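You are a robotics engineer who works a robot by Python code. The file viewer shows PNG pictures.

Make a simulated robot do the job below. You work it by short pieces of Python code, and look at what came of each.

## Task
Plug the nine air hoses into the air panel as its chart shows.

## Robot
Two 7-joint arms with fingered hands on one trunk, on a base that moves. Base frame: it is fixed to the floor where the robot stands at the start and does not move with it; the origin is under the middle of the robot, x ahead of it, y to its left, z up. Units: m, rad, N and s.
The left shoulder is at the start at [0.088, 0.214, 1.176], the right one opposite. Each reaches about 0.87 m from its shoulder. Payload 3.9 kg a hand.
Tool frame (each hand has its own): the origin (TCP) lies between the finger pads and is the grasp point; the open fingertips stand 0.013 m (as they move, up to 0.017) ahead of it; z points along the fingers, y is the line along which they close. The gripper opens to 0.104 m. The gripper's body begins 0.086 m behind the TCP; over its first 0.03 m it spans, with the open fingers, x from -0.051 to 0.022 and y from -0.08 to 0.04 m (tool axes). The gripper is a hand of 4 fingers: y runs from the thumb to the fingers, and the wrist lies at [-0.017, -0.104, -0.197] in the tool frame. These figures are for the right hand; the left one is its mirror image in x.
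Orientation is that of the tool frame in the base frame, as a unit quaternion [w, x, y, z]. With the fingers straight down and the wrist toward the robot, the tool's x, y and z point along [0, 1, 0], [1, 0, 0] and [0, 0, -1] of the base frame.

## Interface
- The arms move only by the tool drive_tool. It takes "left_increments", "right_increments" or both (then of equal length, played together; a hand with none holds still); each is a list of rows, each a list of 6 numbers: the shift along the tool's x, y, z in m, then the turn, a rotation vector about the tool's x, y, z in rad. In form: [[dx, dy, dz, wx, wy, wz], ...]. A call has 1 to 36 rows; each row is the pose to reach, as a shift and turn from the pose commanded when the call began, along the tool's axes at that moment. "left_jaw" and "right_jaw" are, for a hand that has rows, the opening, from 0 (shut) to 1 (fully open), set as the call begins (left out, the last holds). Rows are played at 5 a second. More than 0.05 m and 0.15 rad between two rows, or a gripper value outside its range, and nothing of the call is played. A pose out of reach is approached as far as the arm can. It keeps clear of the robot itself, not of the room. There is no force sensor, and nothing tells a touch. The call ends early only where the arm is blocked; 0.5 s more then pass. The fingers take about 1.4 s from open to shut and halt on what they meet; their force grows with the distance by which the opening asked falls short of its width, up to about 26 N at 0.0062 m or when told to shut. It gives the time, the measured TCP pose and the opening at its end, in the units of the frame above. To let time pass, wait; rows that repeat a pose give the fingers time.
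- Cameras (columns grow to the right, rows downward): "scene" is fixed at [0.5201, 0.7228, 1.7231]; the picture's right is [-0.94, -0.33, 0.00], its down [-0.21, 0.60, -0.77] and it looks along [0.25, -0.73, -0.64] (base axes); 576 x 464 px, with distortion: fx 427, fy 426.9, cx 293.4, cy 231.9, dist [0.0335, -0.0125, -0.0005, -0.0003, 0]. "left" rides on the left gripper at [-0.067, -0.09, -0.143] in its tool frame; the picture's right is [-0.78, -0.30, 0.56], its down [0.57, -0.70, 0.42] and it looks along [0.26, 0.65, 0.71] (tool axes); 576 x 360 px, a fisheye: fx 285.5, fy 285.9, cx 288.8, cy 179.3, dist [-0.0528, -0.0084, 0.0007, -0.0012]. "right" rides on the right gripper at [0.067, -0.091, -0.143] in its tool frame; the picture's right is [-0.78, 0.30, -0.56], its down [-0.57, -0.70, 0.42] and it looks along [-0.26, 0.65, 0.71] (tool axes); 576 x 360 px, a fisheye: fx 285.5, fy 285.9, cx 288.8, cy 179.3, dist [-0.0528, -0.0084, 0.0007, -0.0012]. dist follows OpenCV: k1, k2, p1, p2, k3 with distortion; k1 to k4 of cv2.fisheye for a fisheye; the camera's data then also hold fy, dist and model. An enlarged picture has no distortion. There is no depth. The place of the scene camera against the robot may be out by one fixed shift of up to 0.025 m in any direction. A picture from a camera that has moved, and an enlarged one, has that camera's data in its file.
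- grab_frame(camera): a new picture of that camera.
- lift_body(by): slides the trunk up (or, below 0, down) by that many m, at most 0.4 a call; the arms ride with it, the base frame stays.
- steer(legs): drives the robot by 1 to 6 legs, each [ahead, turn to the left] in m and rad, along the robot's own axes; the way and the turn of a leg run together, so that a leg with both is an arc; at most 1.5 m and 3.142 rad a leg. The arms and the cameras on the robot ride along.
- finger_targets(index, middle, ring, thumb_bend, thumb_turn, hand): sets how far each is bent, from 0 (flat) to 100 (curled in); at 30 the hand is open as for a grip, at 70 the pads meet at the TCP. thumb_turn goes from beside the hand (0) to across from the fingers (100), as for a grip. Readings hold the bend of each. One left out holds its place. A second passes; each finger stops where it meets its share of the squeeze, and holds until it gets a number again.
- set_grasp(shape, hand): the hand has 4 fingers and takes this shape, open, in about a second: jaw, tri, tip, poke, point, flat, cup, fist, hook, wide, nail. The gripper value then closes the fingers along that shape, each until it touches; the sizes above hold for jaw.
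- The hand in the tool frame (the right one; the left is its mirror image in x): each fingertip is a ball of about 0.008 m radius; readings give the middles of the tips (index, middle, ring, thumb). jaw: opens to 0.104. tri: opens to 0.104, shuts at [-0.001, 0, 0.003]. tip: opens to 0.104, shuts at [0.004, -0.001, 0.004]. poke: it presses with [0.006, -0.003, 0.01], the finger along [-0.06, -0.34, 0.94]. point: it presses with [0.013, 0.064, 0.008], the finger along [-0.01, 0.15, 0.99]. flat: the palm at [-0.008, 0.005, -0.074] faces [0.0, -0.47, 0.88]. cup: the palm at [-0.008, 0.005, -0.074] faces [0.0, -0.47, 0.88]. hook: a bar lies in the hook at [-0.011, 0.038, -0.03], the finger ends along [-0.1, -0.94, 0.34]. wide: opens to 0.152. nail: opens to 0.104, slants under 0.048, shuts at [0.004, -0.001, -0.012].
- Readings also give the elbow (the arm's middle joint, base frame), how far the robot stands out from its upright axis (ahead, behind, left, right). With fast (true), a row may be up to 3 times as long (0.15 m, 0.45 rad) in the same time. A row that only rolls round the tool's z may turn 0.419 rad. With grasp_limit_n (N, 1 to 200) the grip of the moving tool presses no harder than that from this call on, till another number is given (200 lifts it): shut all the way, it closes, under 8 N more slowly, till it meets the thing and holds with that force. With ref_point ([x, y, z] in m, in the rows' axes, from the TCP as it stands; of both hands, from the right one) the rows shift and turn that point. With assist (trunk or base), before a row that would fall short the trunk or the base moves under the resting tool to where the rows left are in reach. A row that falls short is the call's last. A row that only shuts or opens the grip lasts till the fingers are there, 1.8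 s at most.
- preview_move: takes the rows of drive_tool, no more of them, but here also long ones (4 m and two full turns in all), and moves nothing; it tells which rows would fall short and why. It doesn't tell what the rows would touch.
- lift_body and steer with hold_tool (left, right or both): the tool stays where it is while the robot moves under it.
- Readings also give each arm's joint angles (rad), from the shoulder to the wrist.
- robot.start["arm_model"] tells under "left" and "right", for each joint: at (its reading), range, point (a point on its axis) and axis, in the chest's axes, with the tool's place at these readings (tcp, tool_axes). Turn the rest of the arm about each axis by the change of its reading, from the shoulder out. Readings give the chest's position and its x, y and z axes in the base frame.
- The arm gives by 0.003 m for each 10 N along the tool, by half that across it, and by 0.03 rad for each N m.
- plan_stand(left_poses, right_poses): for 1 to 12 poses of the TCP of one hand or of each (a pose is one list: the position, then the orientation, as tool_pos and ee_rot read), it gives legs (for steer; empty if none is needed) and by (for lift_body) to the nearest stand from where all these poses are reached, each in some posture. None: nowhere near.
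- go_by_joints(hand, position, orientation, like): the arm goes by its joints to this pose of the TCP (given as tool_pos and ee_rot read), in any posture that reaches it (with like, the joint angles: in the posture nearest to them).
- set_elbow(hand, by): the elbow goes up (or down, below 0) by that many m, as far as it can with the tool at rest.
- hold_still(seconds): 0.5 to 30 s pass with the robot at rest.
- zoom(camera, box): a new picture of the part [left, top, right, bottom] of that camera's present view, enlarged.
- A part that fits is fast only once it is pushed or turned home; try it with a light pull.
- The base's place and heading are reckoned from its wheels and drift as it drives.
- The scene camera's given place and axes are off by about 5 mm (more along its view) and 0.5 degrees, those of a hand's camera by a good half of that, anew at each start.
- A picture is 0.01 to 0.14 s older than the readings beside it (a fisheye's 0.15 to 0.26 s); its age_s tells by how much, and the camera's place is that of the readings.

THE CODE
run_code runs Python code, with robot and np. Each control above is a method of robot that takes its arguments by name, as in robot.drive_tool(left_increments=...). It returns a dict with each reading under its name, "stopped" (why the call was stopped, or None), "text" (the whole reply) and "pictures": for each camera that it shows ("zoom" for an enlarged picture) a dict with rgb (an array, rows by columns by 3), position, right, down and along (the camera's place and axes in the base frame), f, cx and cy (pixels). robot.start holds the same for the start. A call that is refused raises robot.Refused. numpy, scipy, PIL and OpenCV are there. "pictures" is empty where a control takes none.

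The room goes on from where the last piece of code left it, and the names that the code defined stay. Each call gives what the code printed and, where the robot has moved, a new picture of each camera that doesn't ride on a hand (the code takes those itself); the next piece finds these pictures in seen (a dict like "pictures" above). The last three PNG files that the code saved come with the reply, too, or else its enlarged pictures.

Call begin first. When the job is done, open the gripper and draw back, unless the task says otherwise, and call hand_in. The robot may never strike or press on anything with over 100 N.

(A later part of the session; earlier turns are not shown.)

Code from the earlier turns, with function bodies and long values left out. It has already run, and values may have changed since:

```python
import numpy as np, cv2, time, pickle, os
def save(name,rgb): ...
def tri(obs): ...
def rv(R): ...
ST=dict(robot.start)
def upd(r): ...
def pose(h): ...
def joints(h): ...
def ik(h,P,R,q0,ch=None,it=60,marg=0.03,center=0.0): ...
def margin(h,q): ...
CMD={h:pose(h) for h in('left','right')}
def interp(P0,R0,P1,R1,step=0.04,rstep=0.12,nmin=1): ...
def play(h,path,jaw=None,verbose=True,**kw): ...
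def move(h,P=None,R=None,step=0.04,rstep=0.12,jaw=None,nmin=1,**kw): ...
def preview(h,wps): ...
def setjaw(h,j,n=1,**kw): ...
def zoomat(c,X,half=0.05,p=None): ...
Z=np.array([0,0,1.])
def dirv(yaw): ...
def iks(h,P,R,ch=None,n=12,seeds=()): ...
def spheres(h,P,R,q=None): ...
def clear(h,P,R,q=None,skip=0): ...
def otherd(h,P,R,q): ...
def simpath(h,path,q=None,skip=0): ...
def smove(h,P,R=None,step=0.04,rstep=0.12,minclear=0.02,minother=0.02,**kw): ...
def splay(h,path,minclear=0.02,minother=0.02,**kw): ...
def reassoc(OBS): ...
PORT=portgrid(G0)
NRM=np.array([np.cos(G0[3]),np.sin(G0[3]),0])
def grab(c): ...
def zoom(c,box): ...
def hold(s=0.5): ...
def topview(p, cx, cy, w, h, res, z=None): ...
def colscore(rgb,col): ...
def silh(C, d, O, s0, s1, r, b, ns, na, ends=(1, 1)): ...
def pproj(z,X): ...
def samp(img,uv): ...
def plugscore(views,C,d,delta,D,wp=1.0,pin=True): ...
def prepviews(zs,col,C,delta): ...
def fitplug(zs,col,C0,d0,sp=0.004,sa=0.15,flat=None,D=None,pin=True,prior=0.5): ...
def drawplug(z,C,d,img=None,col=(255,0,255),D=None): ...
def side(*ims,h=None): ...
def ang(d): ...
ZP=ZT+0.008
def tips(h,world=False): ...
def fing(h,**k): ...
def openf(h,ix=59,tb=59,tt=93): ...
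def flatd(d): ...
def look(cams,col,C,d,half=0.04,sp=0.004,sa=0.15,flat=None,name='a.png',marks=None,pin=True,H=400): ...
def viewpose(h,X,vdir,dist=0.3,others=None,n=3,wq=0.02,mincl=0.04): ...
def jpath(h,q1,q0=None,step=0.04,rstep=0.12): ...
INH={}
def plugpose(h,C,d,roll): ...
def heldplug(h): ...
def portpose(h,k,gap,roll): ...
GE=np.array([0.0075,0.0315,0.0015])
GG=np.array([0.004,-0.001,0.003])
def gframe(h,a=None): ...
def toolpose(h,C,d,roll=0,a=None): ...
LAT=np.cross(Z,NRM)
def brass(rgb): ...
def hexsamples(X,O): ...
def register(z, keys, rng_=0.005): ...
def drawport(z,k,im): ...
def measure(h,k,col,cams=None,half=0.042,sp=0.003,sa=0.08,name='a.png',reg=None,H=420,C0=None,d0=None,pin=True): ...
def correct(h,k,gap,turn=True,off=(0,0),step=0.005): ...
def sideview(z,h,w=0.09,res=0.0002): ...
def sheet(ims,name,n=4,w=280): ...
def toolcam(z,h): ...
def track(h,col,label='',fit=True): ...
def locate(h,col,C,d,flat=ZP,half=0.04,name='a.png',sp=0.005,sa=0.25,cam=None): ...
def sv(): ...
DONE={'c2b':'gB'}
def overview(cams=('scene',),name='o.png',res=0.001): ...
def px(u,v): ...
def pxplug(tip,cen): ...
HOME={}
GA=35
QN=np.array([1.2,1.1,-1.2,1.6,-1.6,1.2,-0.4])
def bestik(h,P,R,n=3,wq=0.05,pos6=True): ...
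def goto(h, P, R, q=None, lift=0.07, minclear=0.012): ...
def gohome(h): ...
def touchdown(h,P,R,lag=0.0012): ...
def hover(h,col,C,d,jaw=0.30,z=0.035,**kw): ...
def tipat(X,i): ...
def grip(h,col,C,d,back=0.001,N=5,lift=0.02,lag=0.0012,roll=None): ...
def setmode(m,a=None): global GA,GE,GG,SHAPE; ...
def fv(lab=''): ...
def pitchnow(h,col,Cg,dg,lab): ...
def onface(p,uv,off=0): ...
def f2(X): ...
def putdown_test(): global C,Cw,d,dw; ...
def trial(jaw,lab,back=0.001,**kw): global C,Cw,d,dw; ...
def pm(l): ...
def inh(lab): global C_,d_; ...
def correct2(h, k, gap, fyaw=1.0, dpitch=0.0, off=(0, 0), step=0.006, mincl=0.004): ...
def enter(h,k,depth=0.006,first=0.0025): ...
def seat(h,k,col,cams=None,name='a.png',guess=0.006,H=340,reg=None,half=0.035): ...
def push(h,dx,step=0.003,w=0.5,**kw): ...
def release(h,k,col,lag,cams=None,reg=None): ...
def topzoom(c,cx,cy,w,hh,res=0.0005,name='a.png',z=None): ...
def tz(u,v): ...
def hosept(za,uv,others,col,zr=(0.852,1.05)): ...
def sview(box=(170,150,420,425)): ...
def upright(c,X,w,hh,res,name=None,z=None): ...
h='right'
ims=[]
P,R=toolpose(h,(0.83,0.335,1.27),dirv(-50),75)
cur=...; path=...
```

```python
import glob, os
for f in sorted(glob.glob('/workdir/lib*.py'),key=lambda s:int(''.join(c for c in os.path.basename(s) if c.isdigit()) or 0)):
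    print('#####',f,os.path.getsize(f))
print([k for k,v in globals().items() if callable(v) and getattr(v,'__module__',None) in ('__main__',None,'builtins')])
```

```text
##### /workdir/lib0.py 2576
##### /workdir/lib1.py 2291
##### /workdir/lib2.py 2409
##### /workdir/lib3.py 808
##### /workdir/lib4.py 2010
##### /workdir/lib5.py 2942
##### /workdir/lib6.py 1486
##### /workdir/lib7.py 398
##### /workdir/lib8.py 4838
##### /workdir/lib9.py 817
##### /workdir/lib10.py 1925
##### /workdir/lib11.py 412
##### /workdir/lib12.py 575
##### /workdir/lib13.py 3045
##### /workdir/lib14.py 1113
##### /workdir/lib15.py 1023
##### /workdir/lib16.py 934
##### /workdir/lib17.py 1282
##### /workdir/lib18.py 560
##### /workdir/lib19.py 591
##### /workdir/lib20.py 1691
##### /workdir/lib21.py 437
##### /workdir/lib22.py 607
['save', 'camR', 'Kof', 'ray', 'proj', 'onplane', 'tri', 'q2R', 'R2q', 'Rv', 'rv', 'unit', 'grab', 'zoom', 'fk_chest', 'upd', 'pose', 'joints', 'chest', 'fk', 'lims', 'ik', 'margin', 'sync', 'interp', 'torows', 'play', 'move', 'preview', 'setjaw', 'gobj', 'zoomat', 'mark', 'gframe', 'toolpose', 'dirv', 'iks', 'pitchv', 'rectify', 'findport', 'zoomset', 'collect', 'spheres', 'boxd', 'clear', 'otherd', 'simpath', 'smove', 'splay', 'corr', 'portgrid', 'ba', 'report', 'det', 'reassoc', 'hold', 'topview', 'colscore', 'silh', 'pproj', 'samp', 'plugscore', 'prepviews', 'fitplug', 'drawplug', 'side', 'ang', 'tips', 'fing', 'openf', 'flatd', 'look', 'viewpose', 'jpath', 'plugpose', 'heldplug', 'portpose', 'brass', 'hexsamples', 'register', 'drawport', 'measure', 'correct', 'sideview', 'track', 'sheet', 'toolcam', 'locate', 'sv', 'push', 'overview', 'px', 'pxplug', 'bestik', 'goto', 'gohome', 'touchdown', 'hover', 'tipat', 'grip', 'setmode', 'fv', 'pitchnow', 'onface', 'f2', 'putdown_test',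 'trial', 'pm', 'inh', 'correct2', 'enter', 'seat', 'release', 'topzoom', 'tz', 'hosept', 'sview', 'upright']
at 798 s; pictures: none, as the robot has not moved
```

```python
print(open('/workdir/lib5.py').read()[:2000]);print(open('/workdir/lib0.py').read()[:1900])
print({k:v.round(4) for k,v in PORT.items()},NRM,LAT,HOME,DONE)
p=grab('scene');save('s.png',zoom('scene',[60,60,440,400])['rgb']);overview()
```

```text
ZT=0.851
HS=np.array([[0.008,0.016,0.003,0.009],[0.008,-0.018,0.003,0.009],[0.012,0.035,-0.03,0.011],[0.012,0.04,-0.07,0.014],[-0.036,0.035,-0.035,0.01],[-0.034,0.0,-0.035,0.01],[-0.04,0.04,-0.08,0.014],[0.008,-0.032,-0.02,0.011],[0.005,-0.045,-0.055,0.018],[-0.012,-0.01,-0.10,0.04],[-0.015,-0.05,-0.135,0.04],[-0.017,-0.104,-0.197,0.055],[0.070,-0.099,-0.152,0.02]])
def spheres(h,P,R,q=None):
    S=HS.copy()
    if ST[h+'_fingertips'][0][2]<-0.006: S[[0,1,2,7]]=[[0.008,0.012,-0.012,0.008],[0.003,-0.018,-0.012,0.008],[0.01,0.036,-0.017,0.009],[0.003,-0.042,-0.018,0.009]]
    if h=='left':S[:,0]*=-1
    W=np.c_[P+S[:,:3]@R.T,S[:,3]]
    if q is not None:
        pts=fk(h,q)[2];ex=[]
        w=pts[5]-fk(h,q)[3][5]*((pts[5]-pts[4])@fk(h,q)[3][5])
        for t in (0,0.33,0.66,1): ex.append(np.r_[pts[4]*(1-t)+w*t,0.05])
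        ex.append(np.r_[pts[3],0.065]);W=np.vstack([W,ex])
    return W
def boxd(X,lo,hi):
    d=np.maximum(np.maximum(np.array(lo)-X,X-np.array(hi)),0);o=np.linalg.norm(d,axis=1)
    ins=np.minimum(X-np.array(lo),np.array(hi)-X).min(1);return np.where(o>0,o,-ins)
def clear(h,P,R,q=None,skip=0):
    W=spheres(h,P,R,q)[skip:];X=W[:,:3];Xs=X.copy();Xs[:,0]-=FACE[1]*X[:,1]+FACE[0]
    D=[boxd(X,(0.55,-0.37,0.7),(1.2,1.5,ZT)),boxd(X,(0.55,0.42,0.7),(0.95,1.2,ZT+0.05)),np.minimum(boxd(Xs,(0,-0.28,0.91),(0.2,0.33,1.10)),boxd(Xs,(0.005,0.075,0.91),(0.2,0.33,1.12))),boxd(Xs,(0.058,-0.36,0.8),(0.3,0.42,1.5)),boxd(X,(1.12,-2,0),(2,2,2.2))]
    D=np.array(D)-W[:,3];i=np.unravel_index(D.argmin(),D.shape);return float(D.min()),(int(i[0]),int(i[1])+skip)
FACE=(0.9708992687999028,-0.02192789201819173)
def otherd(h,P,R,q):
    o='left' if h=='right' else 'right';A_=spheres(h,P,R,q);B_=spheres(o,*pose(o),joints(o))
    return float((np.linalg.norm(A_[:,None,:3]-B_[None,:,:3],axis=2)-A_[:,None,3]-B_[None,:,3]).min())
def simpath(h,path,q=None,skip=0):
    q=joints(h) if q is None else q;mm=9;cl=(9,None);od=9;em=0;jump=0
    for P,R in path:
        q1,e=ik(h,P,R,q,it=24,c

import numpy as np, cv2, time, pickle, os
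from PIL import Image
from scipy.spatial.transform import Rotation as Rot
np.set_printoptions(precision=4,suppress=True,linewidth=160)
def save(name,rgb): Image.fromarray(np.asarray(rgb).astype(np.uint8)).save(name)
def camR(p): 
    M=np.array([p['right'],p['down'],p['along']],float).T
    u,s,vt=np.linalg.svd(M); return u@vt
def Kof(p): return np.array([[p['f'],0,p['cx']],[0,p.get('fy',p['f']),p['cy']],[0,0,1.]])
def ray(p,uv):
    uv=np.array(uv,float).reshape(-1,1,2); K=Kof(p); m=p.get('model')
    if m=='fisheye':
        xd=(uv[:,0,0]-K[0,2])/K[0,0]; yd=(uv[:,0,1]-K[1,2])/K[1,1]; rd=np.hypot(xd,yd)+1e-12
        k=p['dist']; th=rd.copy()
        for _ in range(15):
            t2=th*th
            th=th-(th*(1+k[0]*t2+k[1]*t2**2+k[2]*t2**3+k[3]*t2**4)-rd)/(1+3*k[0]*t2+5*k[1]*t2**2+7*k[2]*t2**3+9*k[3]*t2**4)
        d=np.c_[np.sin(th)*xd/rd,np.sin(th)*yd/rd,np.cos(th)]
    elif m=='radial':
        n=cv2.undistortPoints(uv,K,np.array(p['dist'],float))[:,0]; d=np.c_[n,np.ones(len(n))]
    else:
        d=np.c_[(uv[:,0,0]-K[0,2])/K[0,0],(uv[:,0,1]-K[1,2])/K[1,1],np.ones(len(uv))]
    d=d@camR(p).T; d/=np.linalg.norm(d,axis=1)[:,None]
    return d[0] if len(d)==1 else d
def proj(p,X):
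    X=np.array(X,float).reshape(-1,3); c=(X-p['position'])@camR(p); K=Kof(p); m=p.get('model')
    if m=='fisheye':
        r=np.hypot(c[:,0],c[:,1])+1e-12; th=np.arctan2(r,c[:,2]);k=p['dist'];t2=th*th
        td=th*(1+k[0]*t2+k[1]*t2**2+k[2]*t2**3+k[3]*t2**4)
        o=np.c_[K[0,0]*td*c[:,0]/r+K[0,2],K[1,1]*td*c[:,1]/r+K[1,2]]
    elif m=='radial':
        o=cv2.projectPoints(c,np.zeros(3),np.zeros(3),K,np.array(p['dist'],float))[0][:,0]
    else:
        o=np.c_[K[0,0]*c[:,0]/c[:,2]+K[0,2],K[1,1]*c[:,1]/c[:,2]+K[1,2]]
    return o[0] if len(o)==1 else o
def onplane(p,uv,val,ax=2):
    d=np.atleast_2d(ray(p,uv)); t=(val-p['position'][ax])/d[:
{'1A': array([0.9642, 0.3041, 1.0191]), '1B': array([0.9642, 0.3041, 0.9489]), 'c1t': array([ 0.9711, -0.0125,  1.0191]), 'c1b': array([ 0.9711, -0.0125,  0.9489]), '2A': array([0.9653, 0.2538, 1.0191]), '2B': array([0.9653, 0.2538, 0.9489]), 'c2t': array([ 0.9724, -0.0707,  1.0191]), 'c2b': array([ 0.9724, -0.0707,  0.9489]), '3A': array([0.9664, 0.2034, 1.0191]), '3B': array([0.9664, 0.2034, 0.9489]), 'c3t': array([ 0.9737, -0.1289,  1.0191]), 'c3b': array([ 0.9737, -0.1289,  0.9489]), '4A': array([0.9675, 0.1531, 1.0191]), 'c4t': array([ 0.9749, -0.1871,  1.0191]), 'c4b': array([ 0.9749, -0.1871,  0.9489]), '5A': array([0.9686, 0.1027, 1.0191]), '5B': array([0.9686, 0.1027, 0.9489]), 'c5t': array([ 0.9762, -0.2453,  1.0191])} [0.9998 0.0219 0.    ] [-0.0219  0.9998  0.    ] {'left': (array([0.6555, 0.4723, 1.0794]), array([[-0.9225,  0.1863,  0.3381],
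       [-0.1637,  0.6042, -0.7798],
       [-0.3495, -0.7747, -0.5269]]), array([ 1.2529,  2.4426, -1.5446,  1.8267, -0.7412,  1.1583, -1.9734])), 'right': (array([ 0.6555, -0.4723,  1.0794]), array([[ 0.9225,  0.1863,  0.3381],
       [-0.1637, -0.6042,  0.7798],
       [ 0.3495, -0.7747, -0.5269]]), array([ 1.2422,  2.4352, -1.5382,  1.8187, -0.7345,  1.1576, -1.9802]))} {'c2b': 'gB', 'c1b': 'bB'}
at 798 s; pictures: s.png, o.png
```

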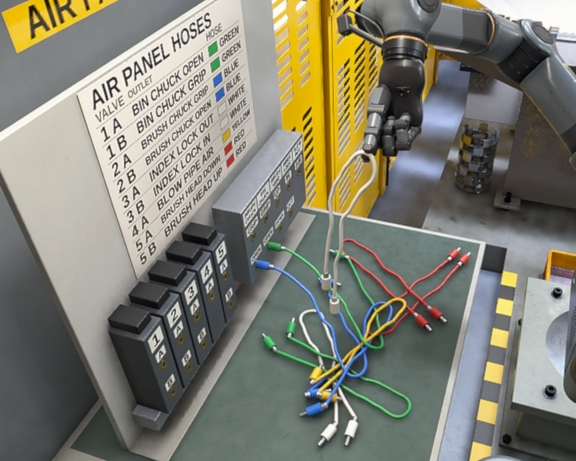

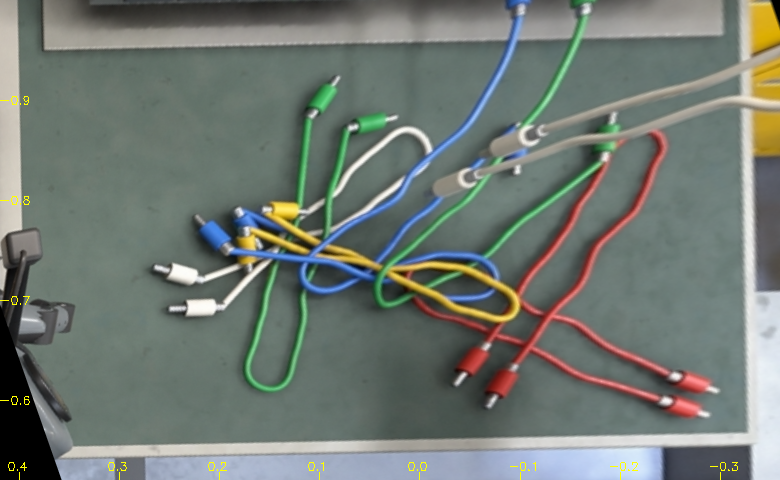

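```python
print(GA,GG,GE);setmode('nail',24);print(GA,GG,GE)
h='left'
for y_ in (0.33,0.2,0.05,-0.1):
    for x_ in (0.62,0.72,0.80,0.86):
        row=[]
        for yaw in (-120,-90,-60,-30,0,30,60,90):
            P,R=toolpose(h,np.array([x_,y_,ZP])-dirv(yaw)*0.0195,dirv(yaw),0)
            o=[q for q in iks(h,P,R,None,2,[QN,HOME[h][2]]) if q[5]>0.25]
            if not o: row.append('   --    ');continue
            q=max(o,key=lambda q:margin(h,q));cl=clear(h,P,R,q,8)[0]
            row.append('%.2f/%4.0f'%(margin(h,q),cl*1000))
        print(y_,x_,' | '.join(row))
P,R=toolpose(h,np.array([0,0,0.]),dirv(0),0);print(spheres(h,P,R).round(3))
setmode('tip',12)
```

```text
12 [ 0.004 -0.001  0.003] [0.0075 0.0315 0.0015]
24 [ 0.0045 -0.001  -0.0115] [0.006  0.0315 0.0008]
0.33 0.62    --     |    --     |    --     |    --     | 0.10/  33 | 0.23/  33 | 0.27/  33 | 0.29/  33
0.33 0.72 0.09/   1 | 0.04/   0 | 0.25/  11 | 0.16/  33 | 0.30/  33 | 0.31/  33 | 0.27/  33 | 0.24/  33
0.33 0.8 0.49/   1 | 0.20/   0 | 0.55/  11 | 0.43/  33 | 0.47/  33 | 0.40/  33 | 0.27/  33 | 0.16/ -12
0.33 0.86 0.59/   1 | 0.21/   0 | 0.73/  11 | 0.59/  33 | 0.53/  33 | 0.37/  33 | 0.21/ -19 | 0.03/ -59
0.2 0.62 0.06/  33 | 0.06/  33 |    --     |    --     | 0.16/  33 | 0.38/  33 | 0.35/  33 | 0.37/  33
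0.2 0.72    --     | 0.29/  33 | 0.10/  33 | 0.18/  33 | 0.40/  33 | 0.35/  33 | 0.30/  33 | 0.27/  33
0.2 0.8    --     | 0.58/  33 | 0.38/  33 | 0.45/  33 | 0.43/  33 | 0.34/  33 | 0.23/  29 | 0.14/ -18
0.2 0.86 0.24/  33 | 0.81/  33 | 0.58/  33 | 0.66/  33 | 0.47/  33 | 0.35/  33 | 0.15/ -22 |    --    
0.05 0.62 0.14/  33 |    --     | 0.07/  33 | 0.28/  33 | 0.48/  33 | 0.42/  33 | 0.39/  33 | 0.55/  33
0.05 0.72 0.51/  33 | 0.25/  33 | 0.26/  33 | 0.48/  33 | 0.44/  33 | 0.37/  33 | 0.29/  33 | 0.25/  33
0.05 0.8 0.39/  33 | 0.54/  33 | 0.51/  33 | 0.56/  33 | 0.43/  33 | 0.28/  33 | 0.12/  31 | 0.03/ -15
0.05 0.86 0.19/  33 | 0.75/  33 | 0.61/  33 | 0.61/  33 | 0.42/  33 | 0.21/  33 |    --     |    --    
-0.1 0.62 0.32/  33 | 0.30/  33 | 0.49/  33 | 0.45/  33 | 0.34/  33 | 0.29/  33 | 0.24/  33 | 0.32/  33
-0.1 0.72 0.65/  33 | 0.53/  33 | 0.66/  33 | 0.52/  33 | 0.35/  33 | 0.22/  33 | 0.03/  33 |    --    
-0.1 0.8 0.88/  33 | 0.62/  33 | 0.77/  33 | 0.54/  33 | 0.31/  33 |    --     |    --     |    --    
-0.1 0.86 0.56/  33 | 0.73/  33 | 0.80/  33 | 0.56/  33 | 0.27/  33 |    --     |    --     |    --    
[[ 0.001  0.013  0.001  0.008]
 [ 0.002 -0.017  0.001  0.008]
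 [-0.004  0.037  0.005  0.009]
 [-0.024  0.04   0.054  0.014]
 [-0.052  0.027  0.003  0.01 ]
 [-0.044 -0.007  0.006  0.01 ]
 [-0.075  0.03   0.043  0.014]
 [ 0.003 -0.041  0.008  0.009]
 [-0.009 -0.044  0.042  0.018]
 [-0.049 -0.014  0.075  0.04 ]
 [-0.058 -0.055  0.108  0.04 ]
 [-0.075 -0.11   0.167  0.055]
 [ 0.02  -0.087  0.16   0.02 ]]
at 798 s; pictures: none, as the robot has not moved
```

```python
h='right'
print(pose('left')[0],pose(h)[0])
wps=[toolpose(h,(0.76,0.2,1.30),dirv(8),82),toolpose(h,(0.80,0.32,1.25),dirv(5),85)]
path=[];cur=CMD[h]
for w in wps: path+=interp(*cur,*w,0.02,0.06);cur=w
print(simpath(h,path))
ok=splay(h,path);hold(2)
save('s.png',zoom('scene',[60,60,440,460])['rgb']);save('l.png',grab('left')['rgb'])
```

```text
[0.6564 0.4712 1.0637] [0.7155 0.0765 1.3116]
{'err': np.float64(0.0), 'marg': 0.66, 'clear': (0.136, (3, 12)), 'other': 0.219, 'jump': 0.09, 'q': array([ 1.98,  0.26, -1.31,  0.75, -0.72,  1.17, -0.45])}
at 804 s; pictures: scene, s.png, l.png
```

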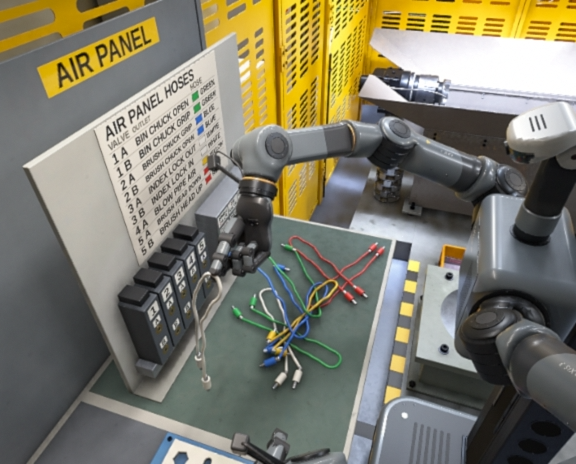

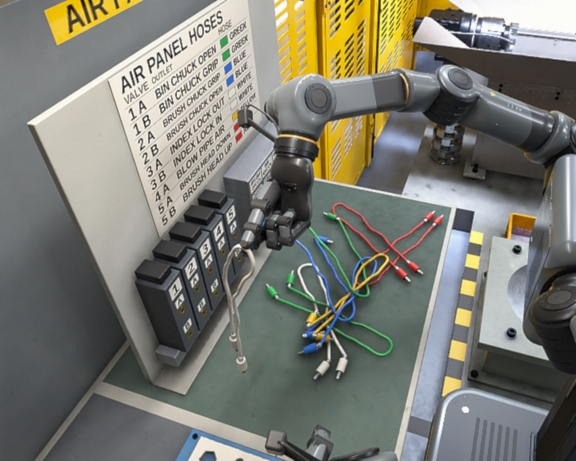

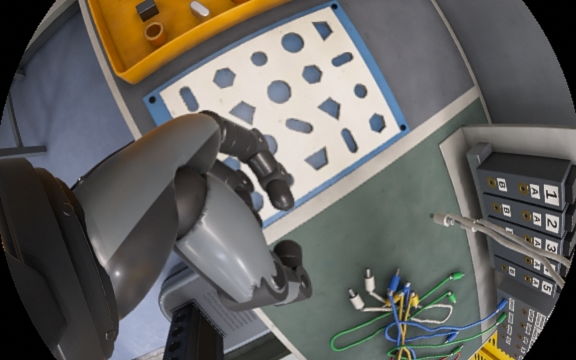

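```python
print(ST['chest position'],CMD['left'][0],pose('left')[0])
zs=zoomat('scene',(0.82,0.33,0.95),0.09);zl=zoomat('left',(0.82,0.33,0.95),0.09)
save('a.png',side(zs['rgb'],zl['rgb'],h=460));print(zs['rgb'].shape,zl['rgb'].shape)
ps=zoom('scene',[60,60,440,460]);pl=grab('left')
print(tri([(ps,(243,373)),(pl,(433,215))]))
```

```text
[0.2621, 0.0022, 1.1355] [0.6557 0.4724 1.0636] [0.6564 0.4714 1.0636]
(461, 576, 3) (576, 576, 3)
(array([0.8252, 0.3458, 0.9585]), [0.004142520920336307, 0.004142520920336456])
at 809 s; pictures: a.png
```

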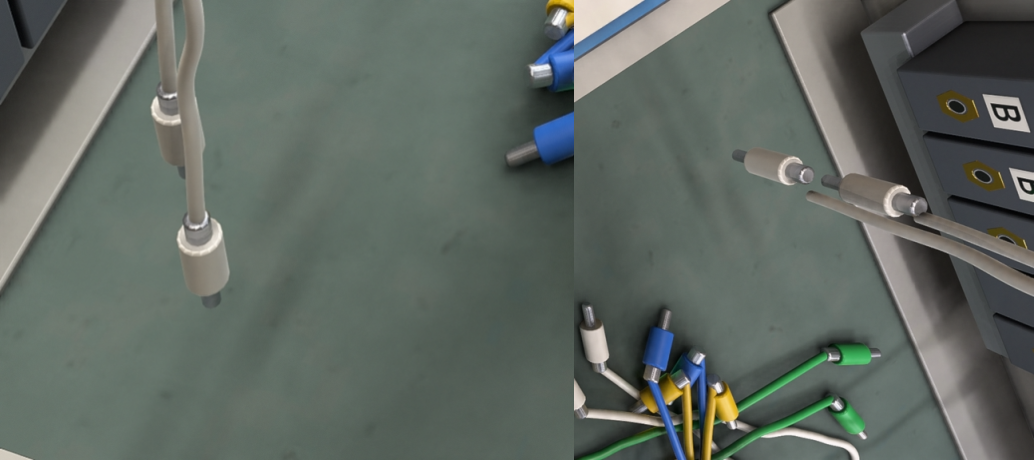

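```python
h='right';hold(2)
def wpath(h,wps,step=0.02,rstep=0.06):
    path=[];cur=CMD[h]
    for w in wps: path+=interp(*cur,*w,step,rstep);cur=w
    return path
wps=[toolpose(h,c,dirv(5),r) for c,r in (((0.825,0.32,1.22),85),((0.825,0.32,1.17),85),((0.785,0.32,1.13),80),((0.715,0.32,1.055),70),((0.645,0.315,0.97),55))]
path=wpath(h,wps,0.015);print(simpath(h,path))
ok=splay(h,path);hold(1)
save('s.png',zoom('scene',[120,200,440,464])['rgb']);save('l.png',grab('left')['rgb'])
```

```text
{'err': np.float64(0.0), 'marg': 0.55, 'clear': (0.096, (0, 0)), 'other': 0.141, 'jump': 0.06, 'q': array([ 1.88,  0.15, -1.49,  1.29, -1.21,  1.1 ,  0.11])}
at 819 s; pictures: scene, s.png, l.png
```

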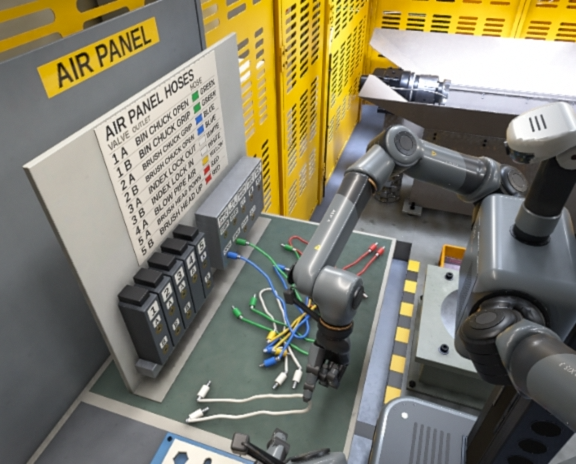

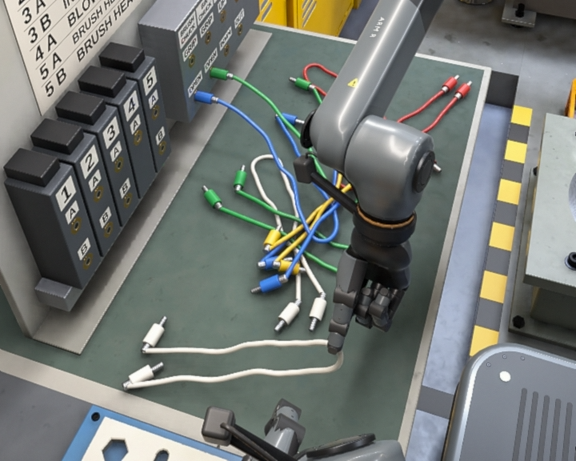

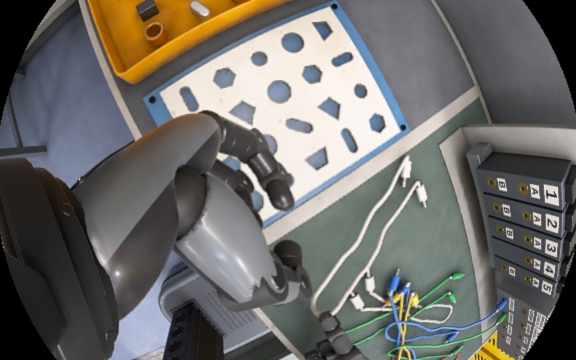

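```python
wps=[toolpose(h,c,dirv(5),r) for c,r in (((0.62,0.30,1.0),55),((0.585,0.28,1.0),55))]
path=wpath(h,wps,0.012);print(simpath(h,path))
ok=splay(h,path);hold(1)
save('s.png',zoom('scene',[120,200,440,464])['rgb']);save('l.png',grab('left')['rgb'])
```

```text
{'err': np.float64(0.0), 'marg': 0.59, 'clear': (0.104, (0, 0)), 'other': 0.153, 'jump': 0.07, 'q': array([ 2.  ,  0.29, -1.48,  1.58, -1.17,  1.05,  0.29])}
at 822 s; pictures: scene, s.png, l.png
```

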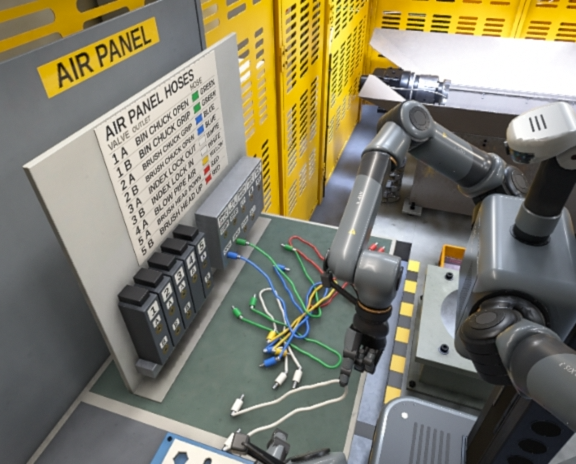

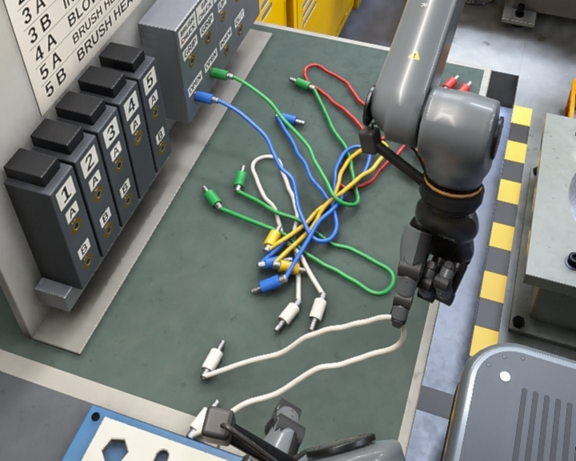

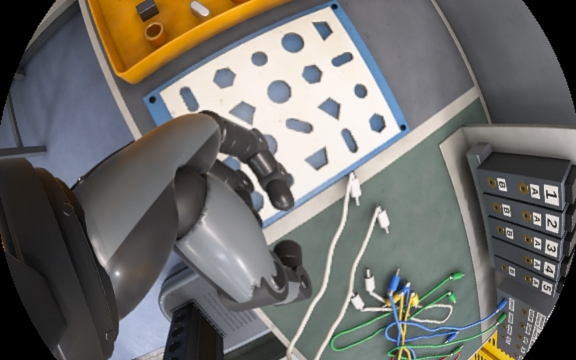

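```python
wps=[toolpose(h,c,dirv(5),r) for c,r in (((0.60,0.27,1.07),65),((0.66,0.28,1.15),80),((0.72,0.28,1.20),85),((0.86,0.26,1.20),88))]
path=wpath(h,wps,0.015);print(simpath(h,path))
ok=splay(h,path);hold(6)
zs=zoomat('scene',(0.87,0.29,0.93),0.09);zl=zoomat('left',(0.87,0.29,0.93),0.09)
save('a.png',side(zs['rgb'],zl['rgb'],h=461))
```

```text
{'err': np.float64(0.0), 'marg': 0.75, 'clear': (0.077, (3, 12)), 'other': 0.164, 'jump': 0.08, 'q': array([ 1.75,  0.35, -1.18,  0.8 , -0.86,  1.18, -0.58])}
at 835 s; pictures: scene, a.png
```

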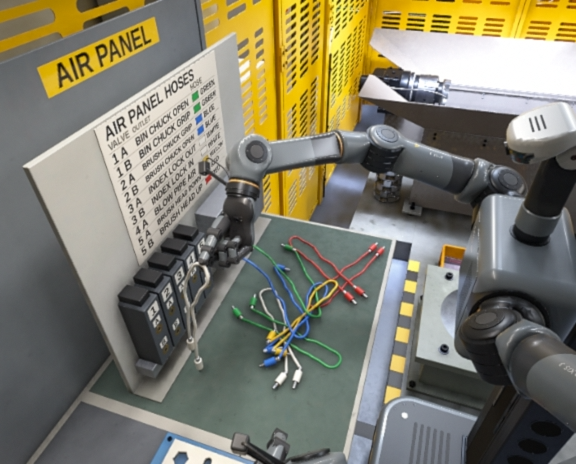

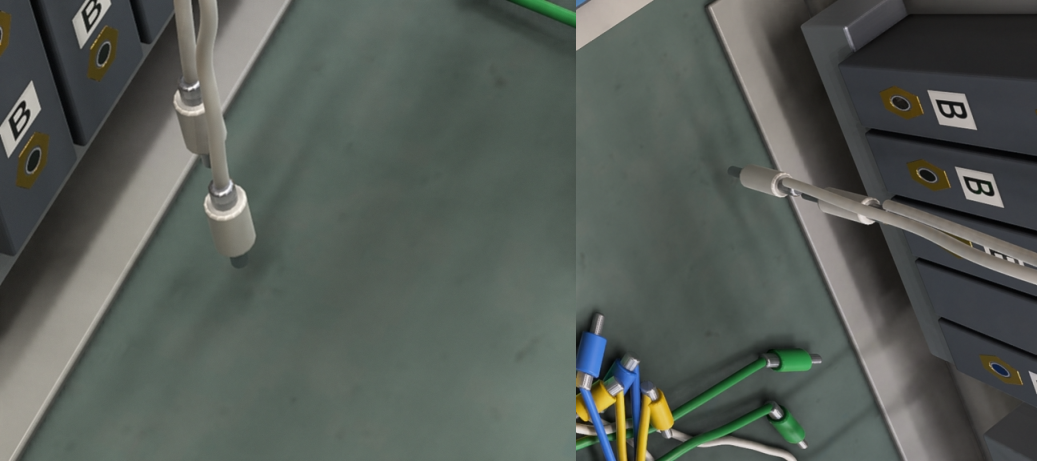

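```python
print(tri([(zs,(239,266)),(zl,(191,214))]));print(tri([(zs,(206,166)),(zl,(284,246))]));print(pose(h)[0],tips(h,True))
for hh in('left','right'):
  for yaw in (-60,-30,0,30,60,90):
    out=[]
    for C in ((0.75,0.2,1.05),(0.7,0.0,1.05)):
        g,u,up=gframe(hh,24);U=-dirv(yaw);d=-Z
        R=np.array([d,U,np.cross(d,U)]).T@np.array([u,up,np.cross(u,up)]);P=np.array(C)-R@g
        o=[q for q in iks(hh,P,R,None,6,[QN,HOME[hh][2]])]
        out.append(None if not o else (round(max(margin(hh,q) for q in o),2)))
    print(hh,yaw,out)
```

```text
(array([0.8985, 0.2831, 0.8853]), [0.0019954224567304973, 0.001995422456730735])
(array([0.9155, 0.2647, 0.9178]), [0.003866040611843392, 0.003866040611843024])
[0.855  0.2587 1.1998] [[0.8616 0.2619 1.194 ]
 [0.8582 0.2626 1.21  ]]
left -60 [0.64, 0.58]
left -30 [0.42, 0.22]
left 0 [0.2, None]
left 30 [None, 0.17]
left 60 [0.15, 0.34]
left 90 [0.26, 0.17]
right -60 [0.18, 0.34]
right -30 [0.32, 0.16]
right 0 [0.45, None]
right 30 [0.56, 0.22]
right 60 [0.92, 0.58]
right 90 [0.67, 0.57]
at 835 s; pictures: none, as the robot has not moved
```

```python
wps=[toolpose(h,c,dirv(5),r) for c,r in (((0.865,0.31,1.195),88),)]
splay(h,wpath(h,wps,0.006));hold(3)
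wps=[toolpose(h,c,dirv(5),r) for c,r in (((0.865,0.31,1.175),88),((0.815,0.30,1.150),88),((0.78,0.275,1.135),88),((0.735,0.275,1.10),88))]
path=wpath(h,wps,0.008);print(simpath(h,path))
ok=splay(h,path);hold(1)
save('s.png',zoom('scene',[120,200,440,464])['rgb']);save('l.png',grab('left')['rgb'])
```

```text
{'err': np.float64(0.0), 'marg': 0.51, 'clear': (0.071, (3, 12)), 'other': 0.191, 'jump': 0.07, 'q': array([ 1.61,  0.53, -1.27,  1.47, -1.07,  0.81, -0.24])}
at 851 s; pictures: scene, s.png, l.png
```

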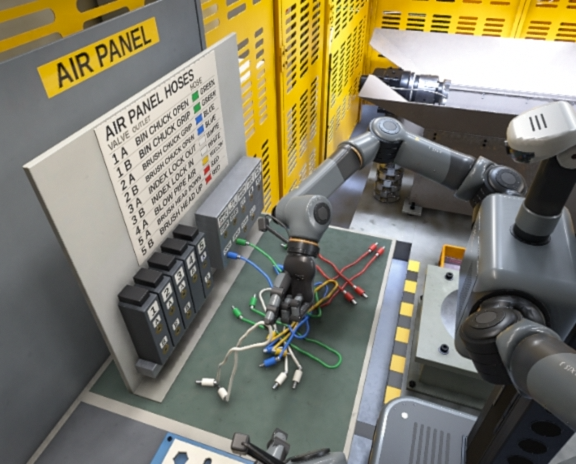

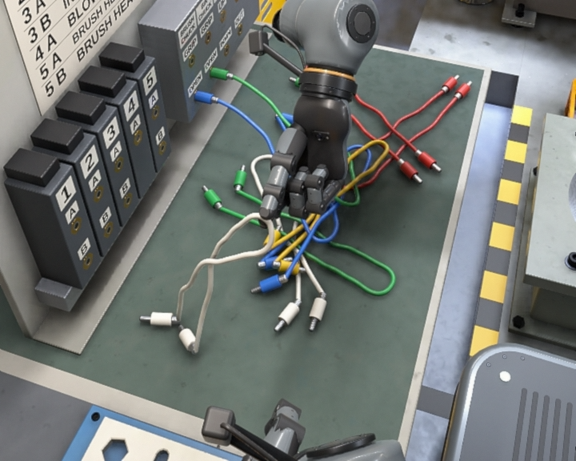

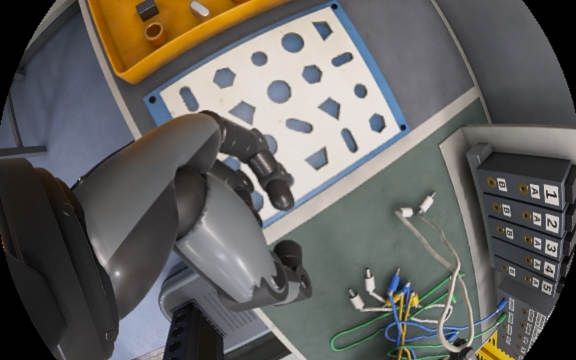

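```python
wps=[toolpose(h,c,dirv(5),r) for c,r in (((0.665,0.285,1.03),75),((0.62,0.29,0.955),55),((0.60,0.29,0.895),40))]
path=wpath(h,wps,0.012);print(simpath(h,path))
ok=splay(h,path,minclear=0.012);hold(1)
save('s.png',zoom('scene',[120,200,440,464])['rgb']);save('l.png',grab('left')['rgb'])
```

```text
{'err': np.float64(0.0), 'marg': 0.39, 'clear': (0.024, (0, 0)), 'other': 0.15, 'jump': 0.05, 'q': array([ 1.9 , -0.01, -1.58,  1.26, -1.25,  1.23,  0.23])}
at 858 s; pictures: scene, s.png, l.png
```

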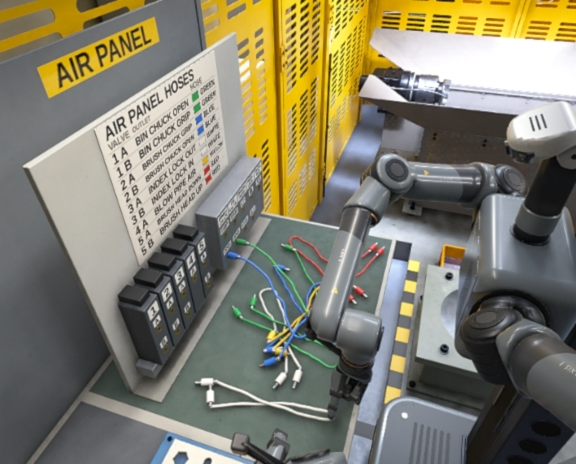

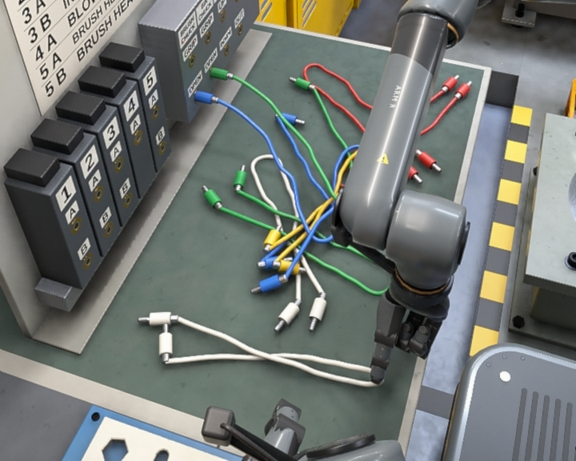

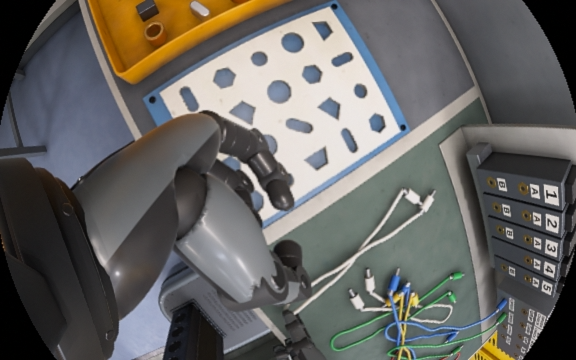

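```python
wps=[toolpose(h,c,dirv(5),r) for c,r in (((0.595,0.28,0.875),28),)]
path=wpath(h,wps,0.01);print(simpath(h,path))
ok=splay(h,path,minclear=0.004)
setjaw(h,0.25);hold()
P,R=CMD[h];ok=splay(h,wpath(h,[(P+[0,-0.005,0.04],R),(P+[0.02,-0.05,0.12],R)]),minclear=0.0)
print(ok)
if ok: gohome(h)
hold();overview();save('l.png',zoomat('left',(0.85,0.33,0.86),0.1)['rgb'])
```

```text
{'err': np.float64(0.0), 'marg': 0.24, 'clear': (0.008, (0, 0)), 'other': 0.118, 'jump': 0.06, 'q': array([ 1.99, -0.16, -1.66,  1.09, -1.14,  1.38,  0.18])}
NOT MOVED right hand would fall short: row 4 (row 4: the arm would meet the robot's body; short by 0.006 m and 0.052 rad; the last pose is in reach with the trunk moved by -0.05 m; with assist the robot looks for a place from which the rows are in reach)
right fingertips at the last pose, as now bent (base frame): [[0.596, 0.275, 0.872], [0.569, 0.257, 0.928], [0.55, 0.26, 0.933], [0.591, 0.289, 0.878]] {'err': np.float64(0.0), 'marg': 0.24, 'clear': (0.008, (0, 0)), 'other': 0.118, 'jump': 0.06, 'q': array([ 1.99, -0.16, -1.66,  1.09, -1.14,  1.38,  0.18])}
True
at 868 s; pictures: scene, o.png, l.png
```

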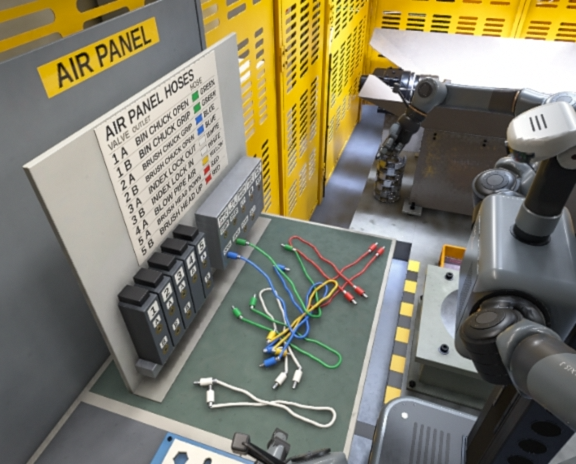

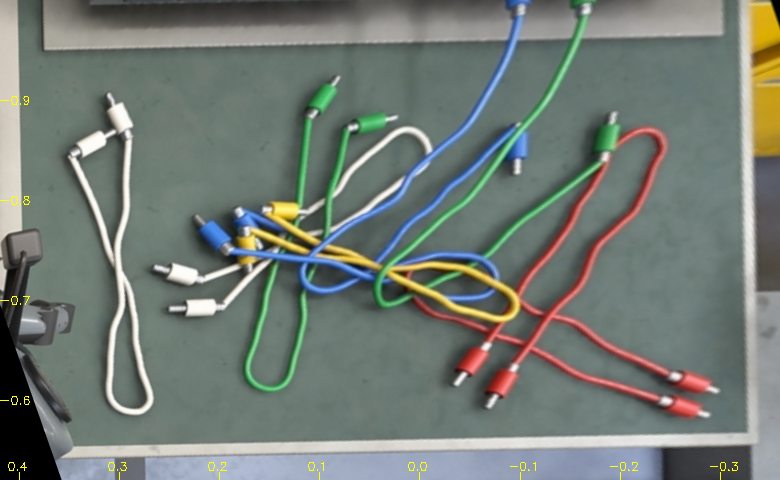

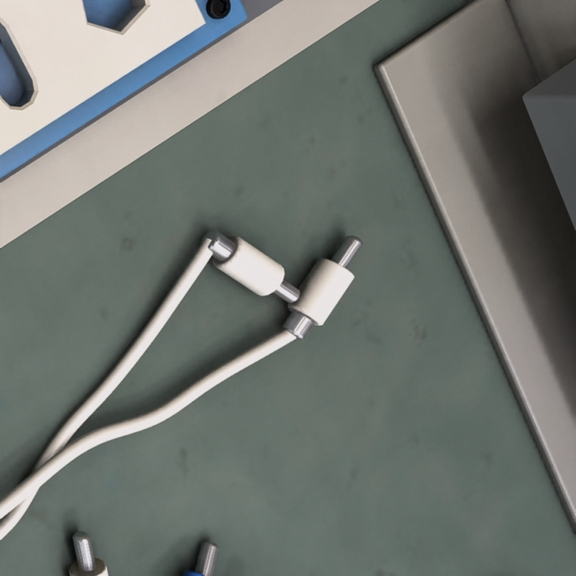

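```python
import inspect
src='''
def shape(h,s,a=None):
    if ST[h+'_shape']!=s: upd(robot.set_grasp(shape=s,hand=h))
    setmode(s,a if a is not None else (24 if s=='nail' else 12))
def wpath(h,wps,step=0.02,rstep=0.06):
    path=[];cur=CMD[h]
    for w in wps: path+=interp(*cur,*w,step,rstep);cur=w
    return path
def sloc(col,C,d,sp=0.006,sa=0.25,cams=('scene',),name='a.png'):
    C,d,_=look(list(cams),col,C,d,half=0.045,sp=sp,sa=sa,flat=ZP,name=name,H=300);return C,d
'''
open('/workdir/lib23.py','w').write(src);exec(src)
h='left';C,d=pxplug((110,94),(119,117));C,d=sloc('w',C,d)
shape(h,'tip');print(hover(h,'w',C,d,jaw=0.28,z=0.03))
C,d,_=locate(h,'w',C,d)
```

```text
plug [0.881 0.301 0.86 ] (25.9, 1.3) score 36.0
NOT MOVED {'err': np.float64(0.0), 'marg': 0.15, 'clear': (-0.023, (2, 12)), 'other': 0.62, 'jump': 0.08, 'q': array([ 1.67,  0.82, -1.93,  1.02, -1.5 ,  1.73, -0.39])}
None
plug [0.8817 0.3007 0.86  ] (25.8, 1.1) score 30.4
at 871 s; pictures: scene, a.png
```

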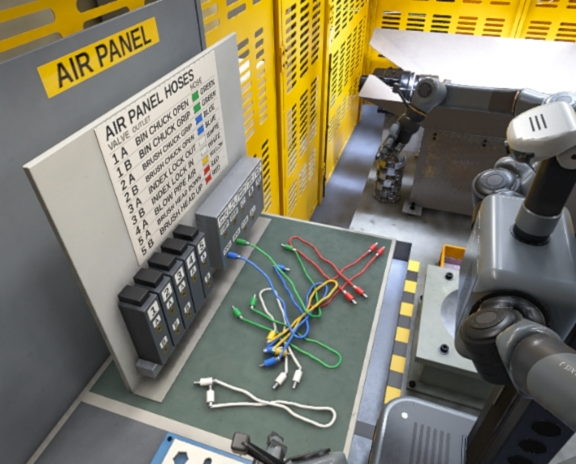

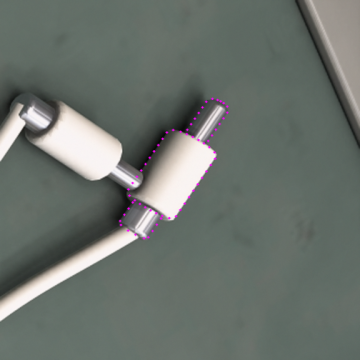

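```python
shape(h,'tip',33);print(hover(h,'w',C,d,jaw=0.26,z=0.03))
C,d,_=locate(h,'w',C,d)
```

```text
NOT MOVED {'err': np.float64(0.0), 'marg': 0.15, 'clear': (0.004, (1, 2)), 'other': 0.573, 'jump': 0.09, 'q': array([ 1.7 ,  0.89, -1.93,  1.32, -1.74,  1.63,  0.04])}
None
plug [0.8816 0.3007 0.86  ] (25.8, 1.0) score 30.3
at 871 s; pictures: scene, a.png
```

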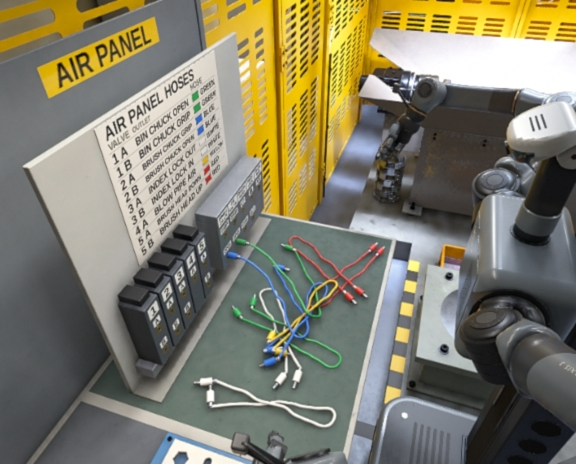

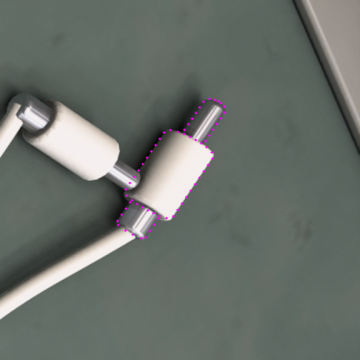

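```python
src='''
def goto(h,P,R,q=None,lift=0.07,minclear=0.012,pre=None):
    # to a pose by way of a point above it; several heights are tried
    best=None;q0=joints(h);path0=[]
    if pre is not None: path0=interp(*CMD[h],CMD[h][0]+np.array(pre),CMD[h][1],0.03,0.1);q0=ik(h,*path0[-1],q0)[0]
    qe=bestik(h,P,R) if q is None else ik(h,P,R,q)[0]
    if qe is None: print('no ik');return False
    for off in ([0,0,lift],[-0.02,0,lift+0.06],[-0.05,-0.3*P[1],lift+0.1],[-0.08,-0.3*P[1],lift+0.17]):
        Pa=P+np.array(off);qa,e=ik(h,Pa,R,qe,it=40,center=0.3)
        if e>1e-3: continue
        pa=jpath(h,qa,q0);pb=interp(*pa[-1],P+Z*min(lift,0.05),R,0.04,0.1)+interp(P+Z*min(lift,0.05),R,P,R,0.025,0.1);path=path0+pa+pb
        s=simpath(h,path);lo=min(spheres(h,*p)[:,2].min() for p in pa[len(pa)//4:])
        sc=min(s['clear'][0],0.03,s['other'])+min(0,lo-0.93)*0.3
        if best is None or sc>best[0]+0.002: best=(sc,path)
        if sc>=min(0.03,clear(h,P,R)[0])-0.002: break
    if best is None: print('no way');return False
    return splay(h,best[1],minclear=minclear,minother=0.012)
'''
open('/workdir/lib24.py','w').write(src);exec(src)
print(hover(h,'w',C,d,jaw=0.26,z=0.03))
C,d,_=locate(h,'w',C,d)
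```

```text
True
plug [0.8828 0.2954 0.86  ] (24.8, 1.1) score 31.7
at 879 s; pictures: scene, a.png
```

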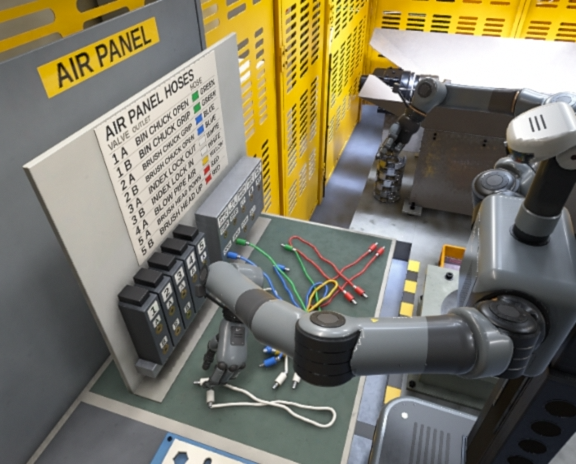

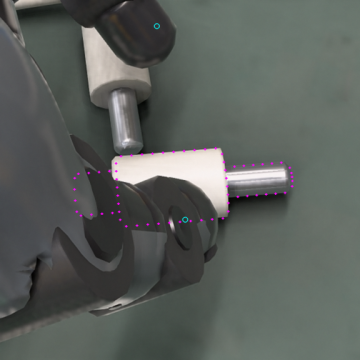

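```python
src='''
def drag(h,C,d,wps,fwd=0.004,N=5,openj=0.26):
    d0=flatd(d);P,R=toolpose(h,np.array([C[0],C[1],ZP])+d0*fwd,d0,0);touchdown(h,P,R,0.001)
    setjaw(h,0.0,grasp_limit_n=N);hold();print('width',ST[h+'_gripper_width']);dz=CMD[h][0][2]-P[2]+0.002
    W=[toolpose(h,np.array([x_,y_,ZP+dz]),dirv(a_),0) for x_,y_,a_ in wps]
    path=wpath(h,[(CMD[h][0]+Z*0.002,R)]+W,0.012,0.08);s=simpath(h,path,skip=8);print(s)
    if s['clear'][0]>0.008 and s['err']<0.002: play(h,path)
    hold();print('width',ST[h+'_gripper_width']);P,R=CMD[h];move(h,P-Z*0.002,R);setjaw(h,openj);move(h,P+Z*0.045,R,step=0.015);hold()
'''
open('/workdir/lib25.py','w').write(src);exec(src)
drag(h,C,d,[(0.865,0.205,-10)],fwd=0.005)
save('l.png',side(zoomat('left',(0.85,0.22,0.86),0.07)['rgb'],zoomat('scene',(0.85,0.25,0.86),0.12)['rgb'],h=400))
```

```text
touch lag [np.float64(-0.2), np.float64(1.0)] tips z [0.8599 0.8611]
width 0.0075
{'err': np.float64(0.0), 'marg': 0.37, 'clear': (0.029, (2, 12)), 'other': 0.514, 'jump': 0.06, 'q': array([ 1.69,  0.94, -1.88,  1.69, -2.04,  1.43, -0.11])}
width 0.0056
at 891 s; pictures: scene, l.png
```

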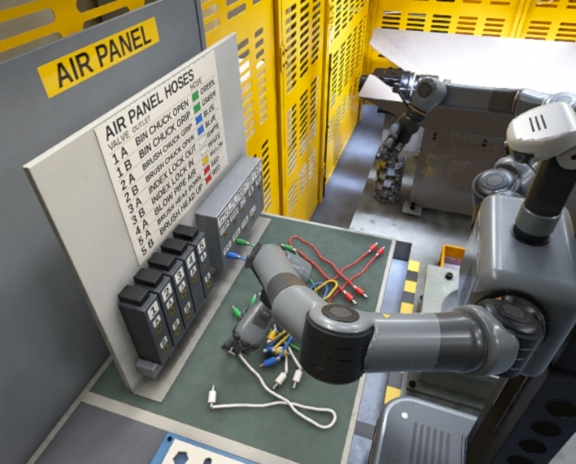

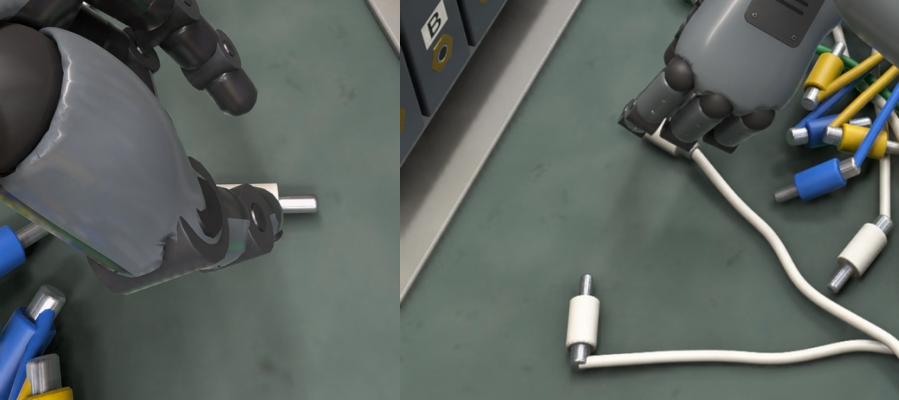

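```python
src='''
def nailhover(h,col,C,d,a=24,jaw=0.28,z=0.02,pre=None,sp=0.006,sa=0.25,roll=0):
    shape(h,'nail',a);setjaw(h,jaw);d=flatd(d);P,R=toolpose(h,np.array([C[0],C[1],ZP])-d*0.0195,d,roll)
    near=np.linalg.norm(CMD[h][0]-P)<0.09 and np.linalg.norm(rv(CMD[h][1].T@R))<0.9
    ok=smove(h,P+Z*z,R,step=0.02,minclear=0.006,minother=0.012) if near else goto(h,P+Z*z,R,pre=pre,minclear=0.006)
    if not ok: return None,None
    hold();C,d,_=locate(h,col,C,d,sp=sp,sa=sa,half=0.055);return C,d
def nailgrip(h,col,C,d,lift=0.03,N=12,roll=0,back=0.0195):
    d=flatd(d);P,R=toolpose(h,np.array([C[0],C[1],ZP])-d*back,d,roll)
    move(h,P+Z*0.016,R,step=0.01);touchdown(h,P-Z*0.0005,R,0.001);setjaw(h,0.0,grasp_limit_n=N);hold()
    P1,R1=pose(h);INH[h]=(R1.T@(np.array([C[0],C[1],ZP])-P1),R1.T@d);w0=ST[h+'_gripper_width']
    P,R=CMD[h];move(h,P+Z*lift,R,step=0.008);hold();print('width',w0,ST[h+'_gripper_width']);return inhand(h,col)
def inhand(h,col,name='g.png',cams=None,sp=0.003,sa=0.15):
    C,d=heldplug(h);zs=[zoomat(c,C,0.04 if c!='scene' else 0.05) for c in (cams or [h])]
    T=tips(h,True).mean(0);C,d,s=fitplug(zs,col,C,d,sp,sa);P,R=pose(h);INH[h]=(R.T@(C-P),R.T@d)
    print('inhand',(INH[h][0]*1e3).round(1),INH[h][1].round(2),'score %.0f'%s,'tips',(tips(h).ravel()*1e3).round(1))
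    if name: save(name,side(*[drawplug(z,C,d) for z in zs],h=320))
    return s
'''
open('/workdir/lib26.py','w').write(src);exec(src)
move(h,CMD[h][0]+Z*0.02)
C,d,_=locate(h,'w',np.array([0.862,0.205,ZP]),dirv(-10),sp=0.008)
C,d=nailhover(h,'w',C,d,a=18)
save('s.png',zoomat('scene',(0.83,0.22,0.86),0.1)['rgb'])
```

```text
plug [0.8611 0.2038 0.86  ] (-12.6, 0.0) score 13.4
plug [0.8619 0.2048 0.86  ] (-15.3, 2.3) score 39.1
at 897 s; pictures: scene, a.png, s.png
```

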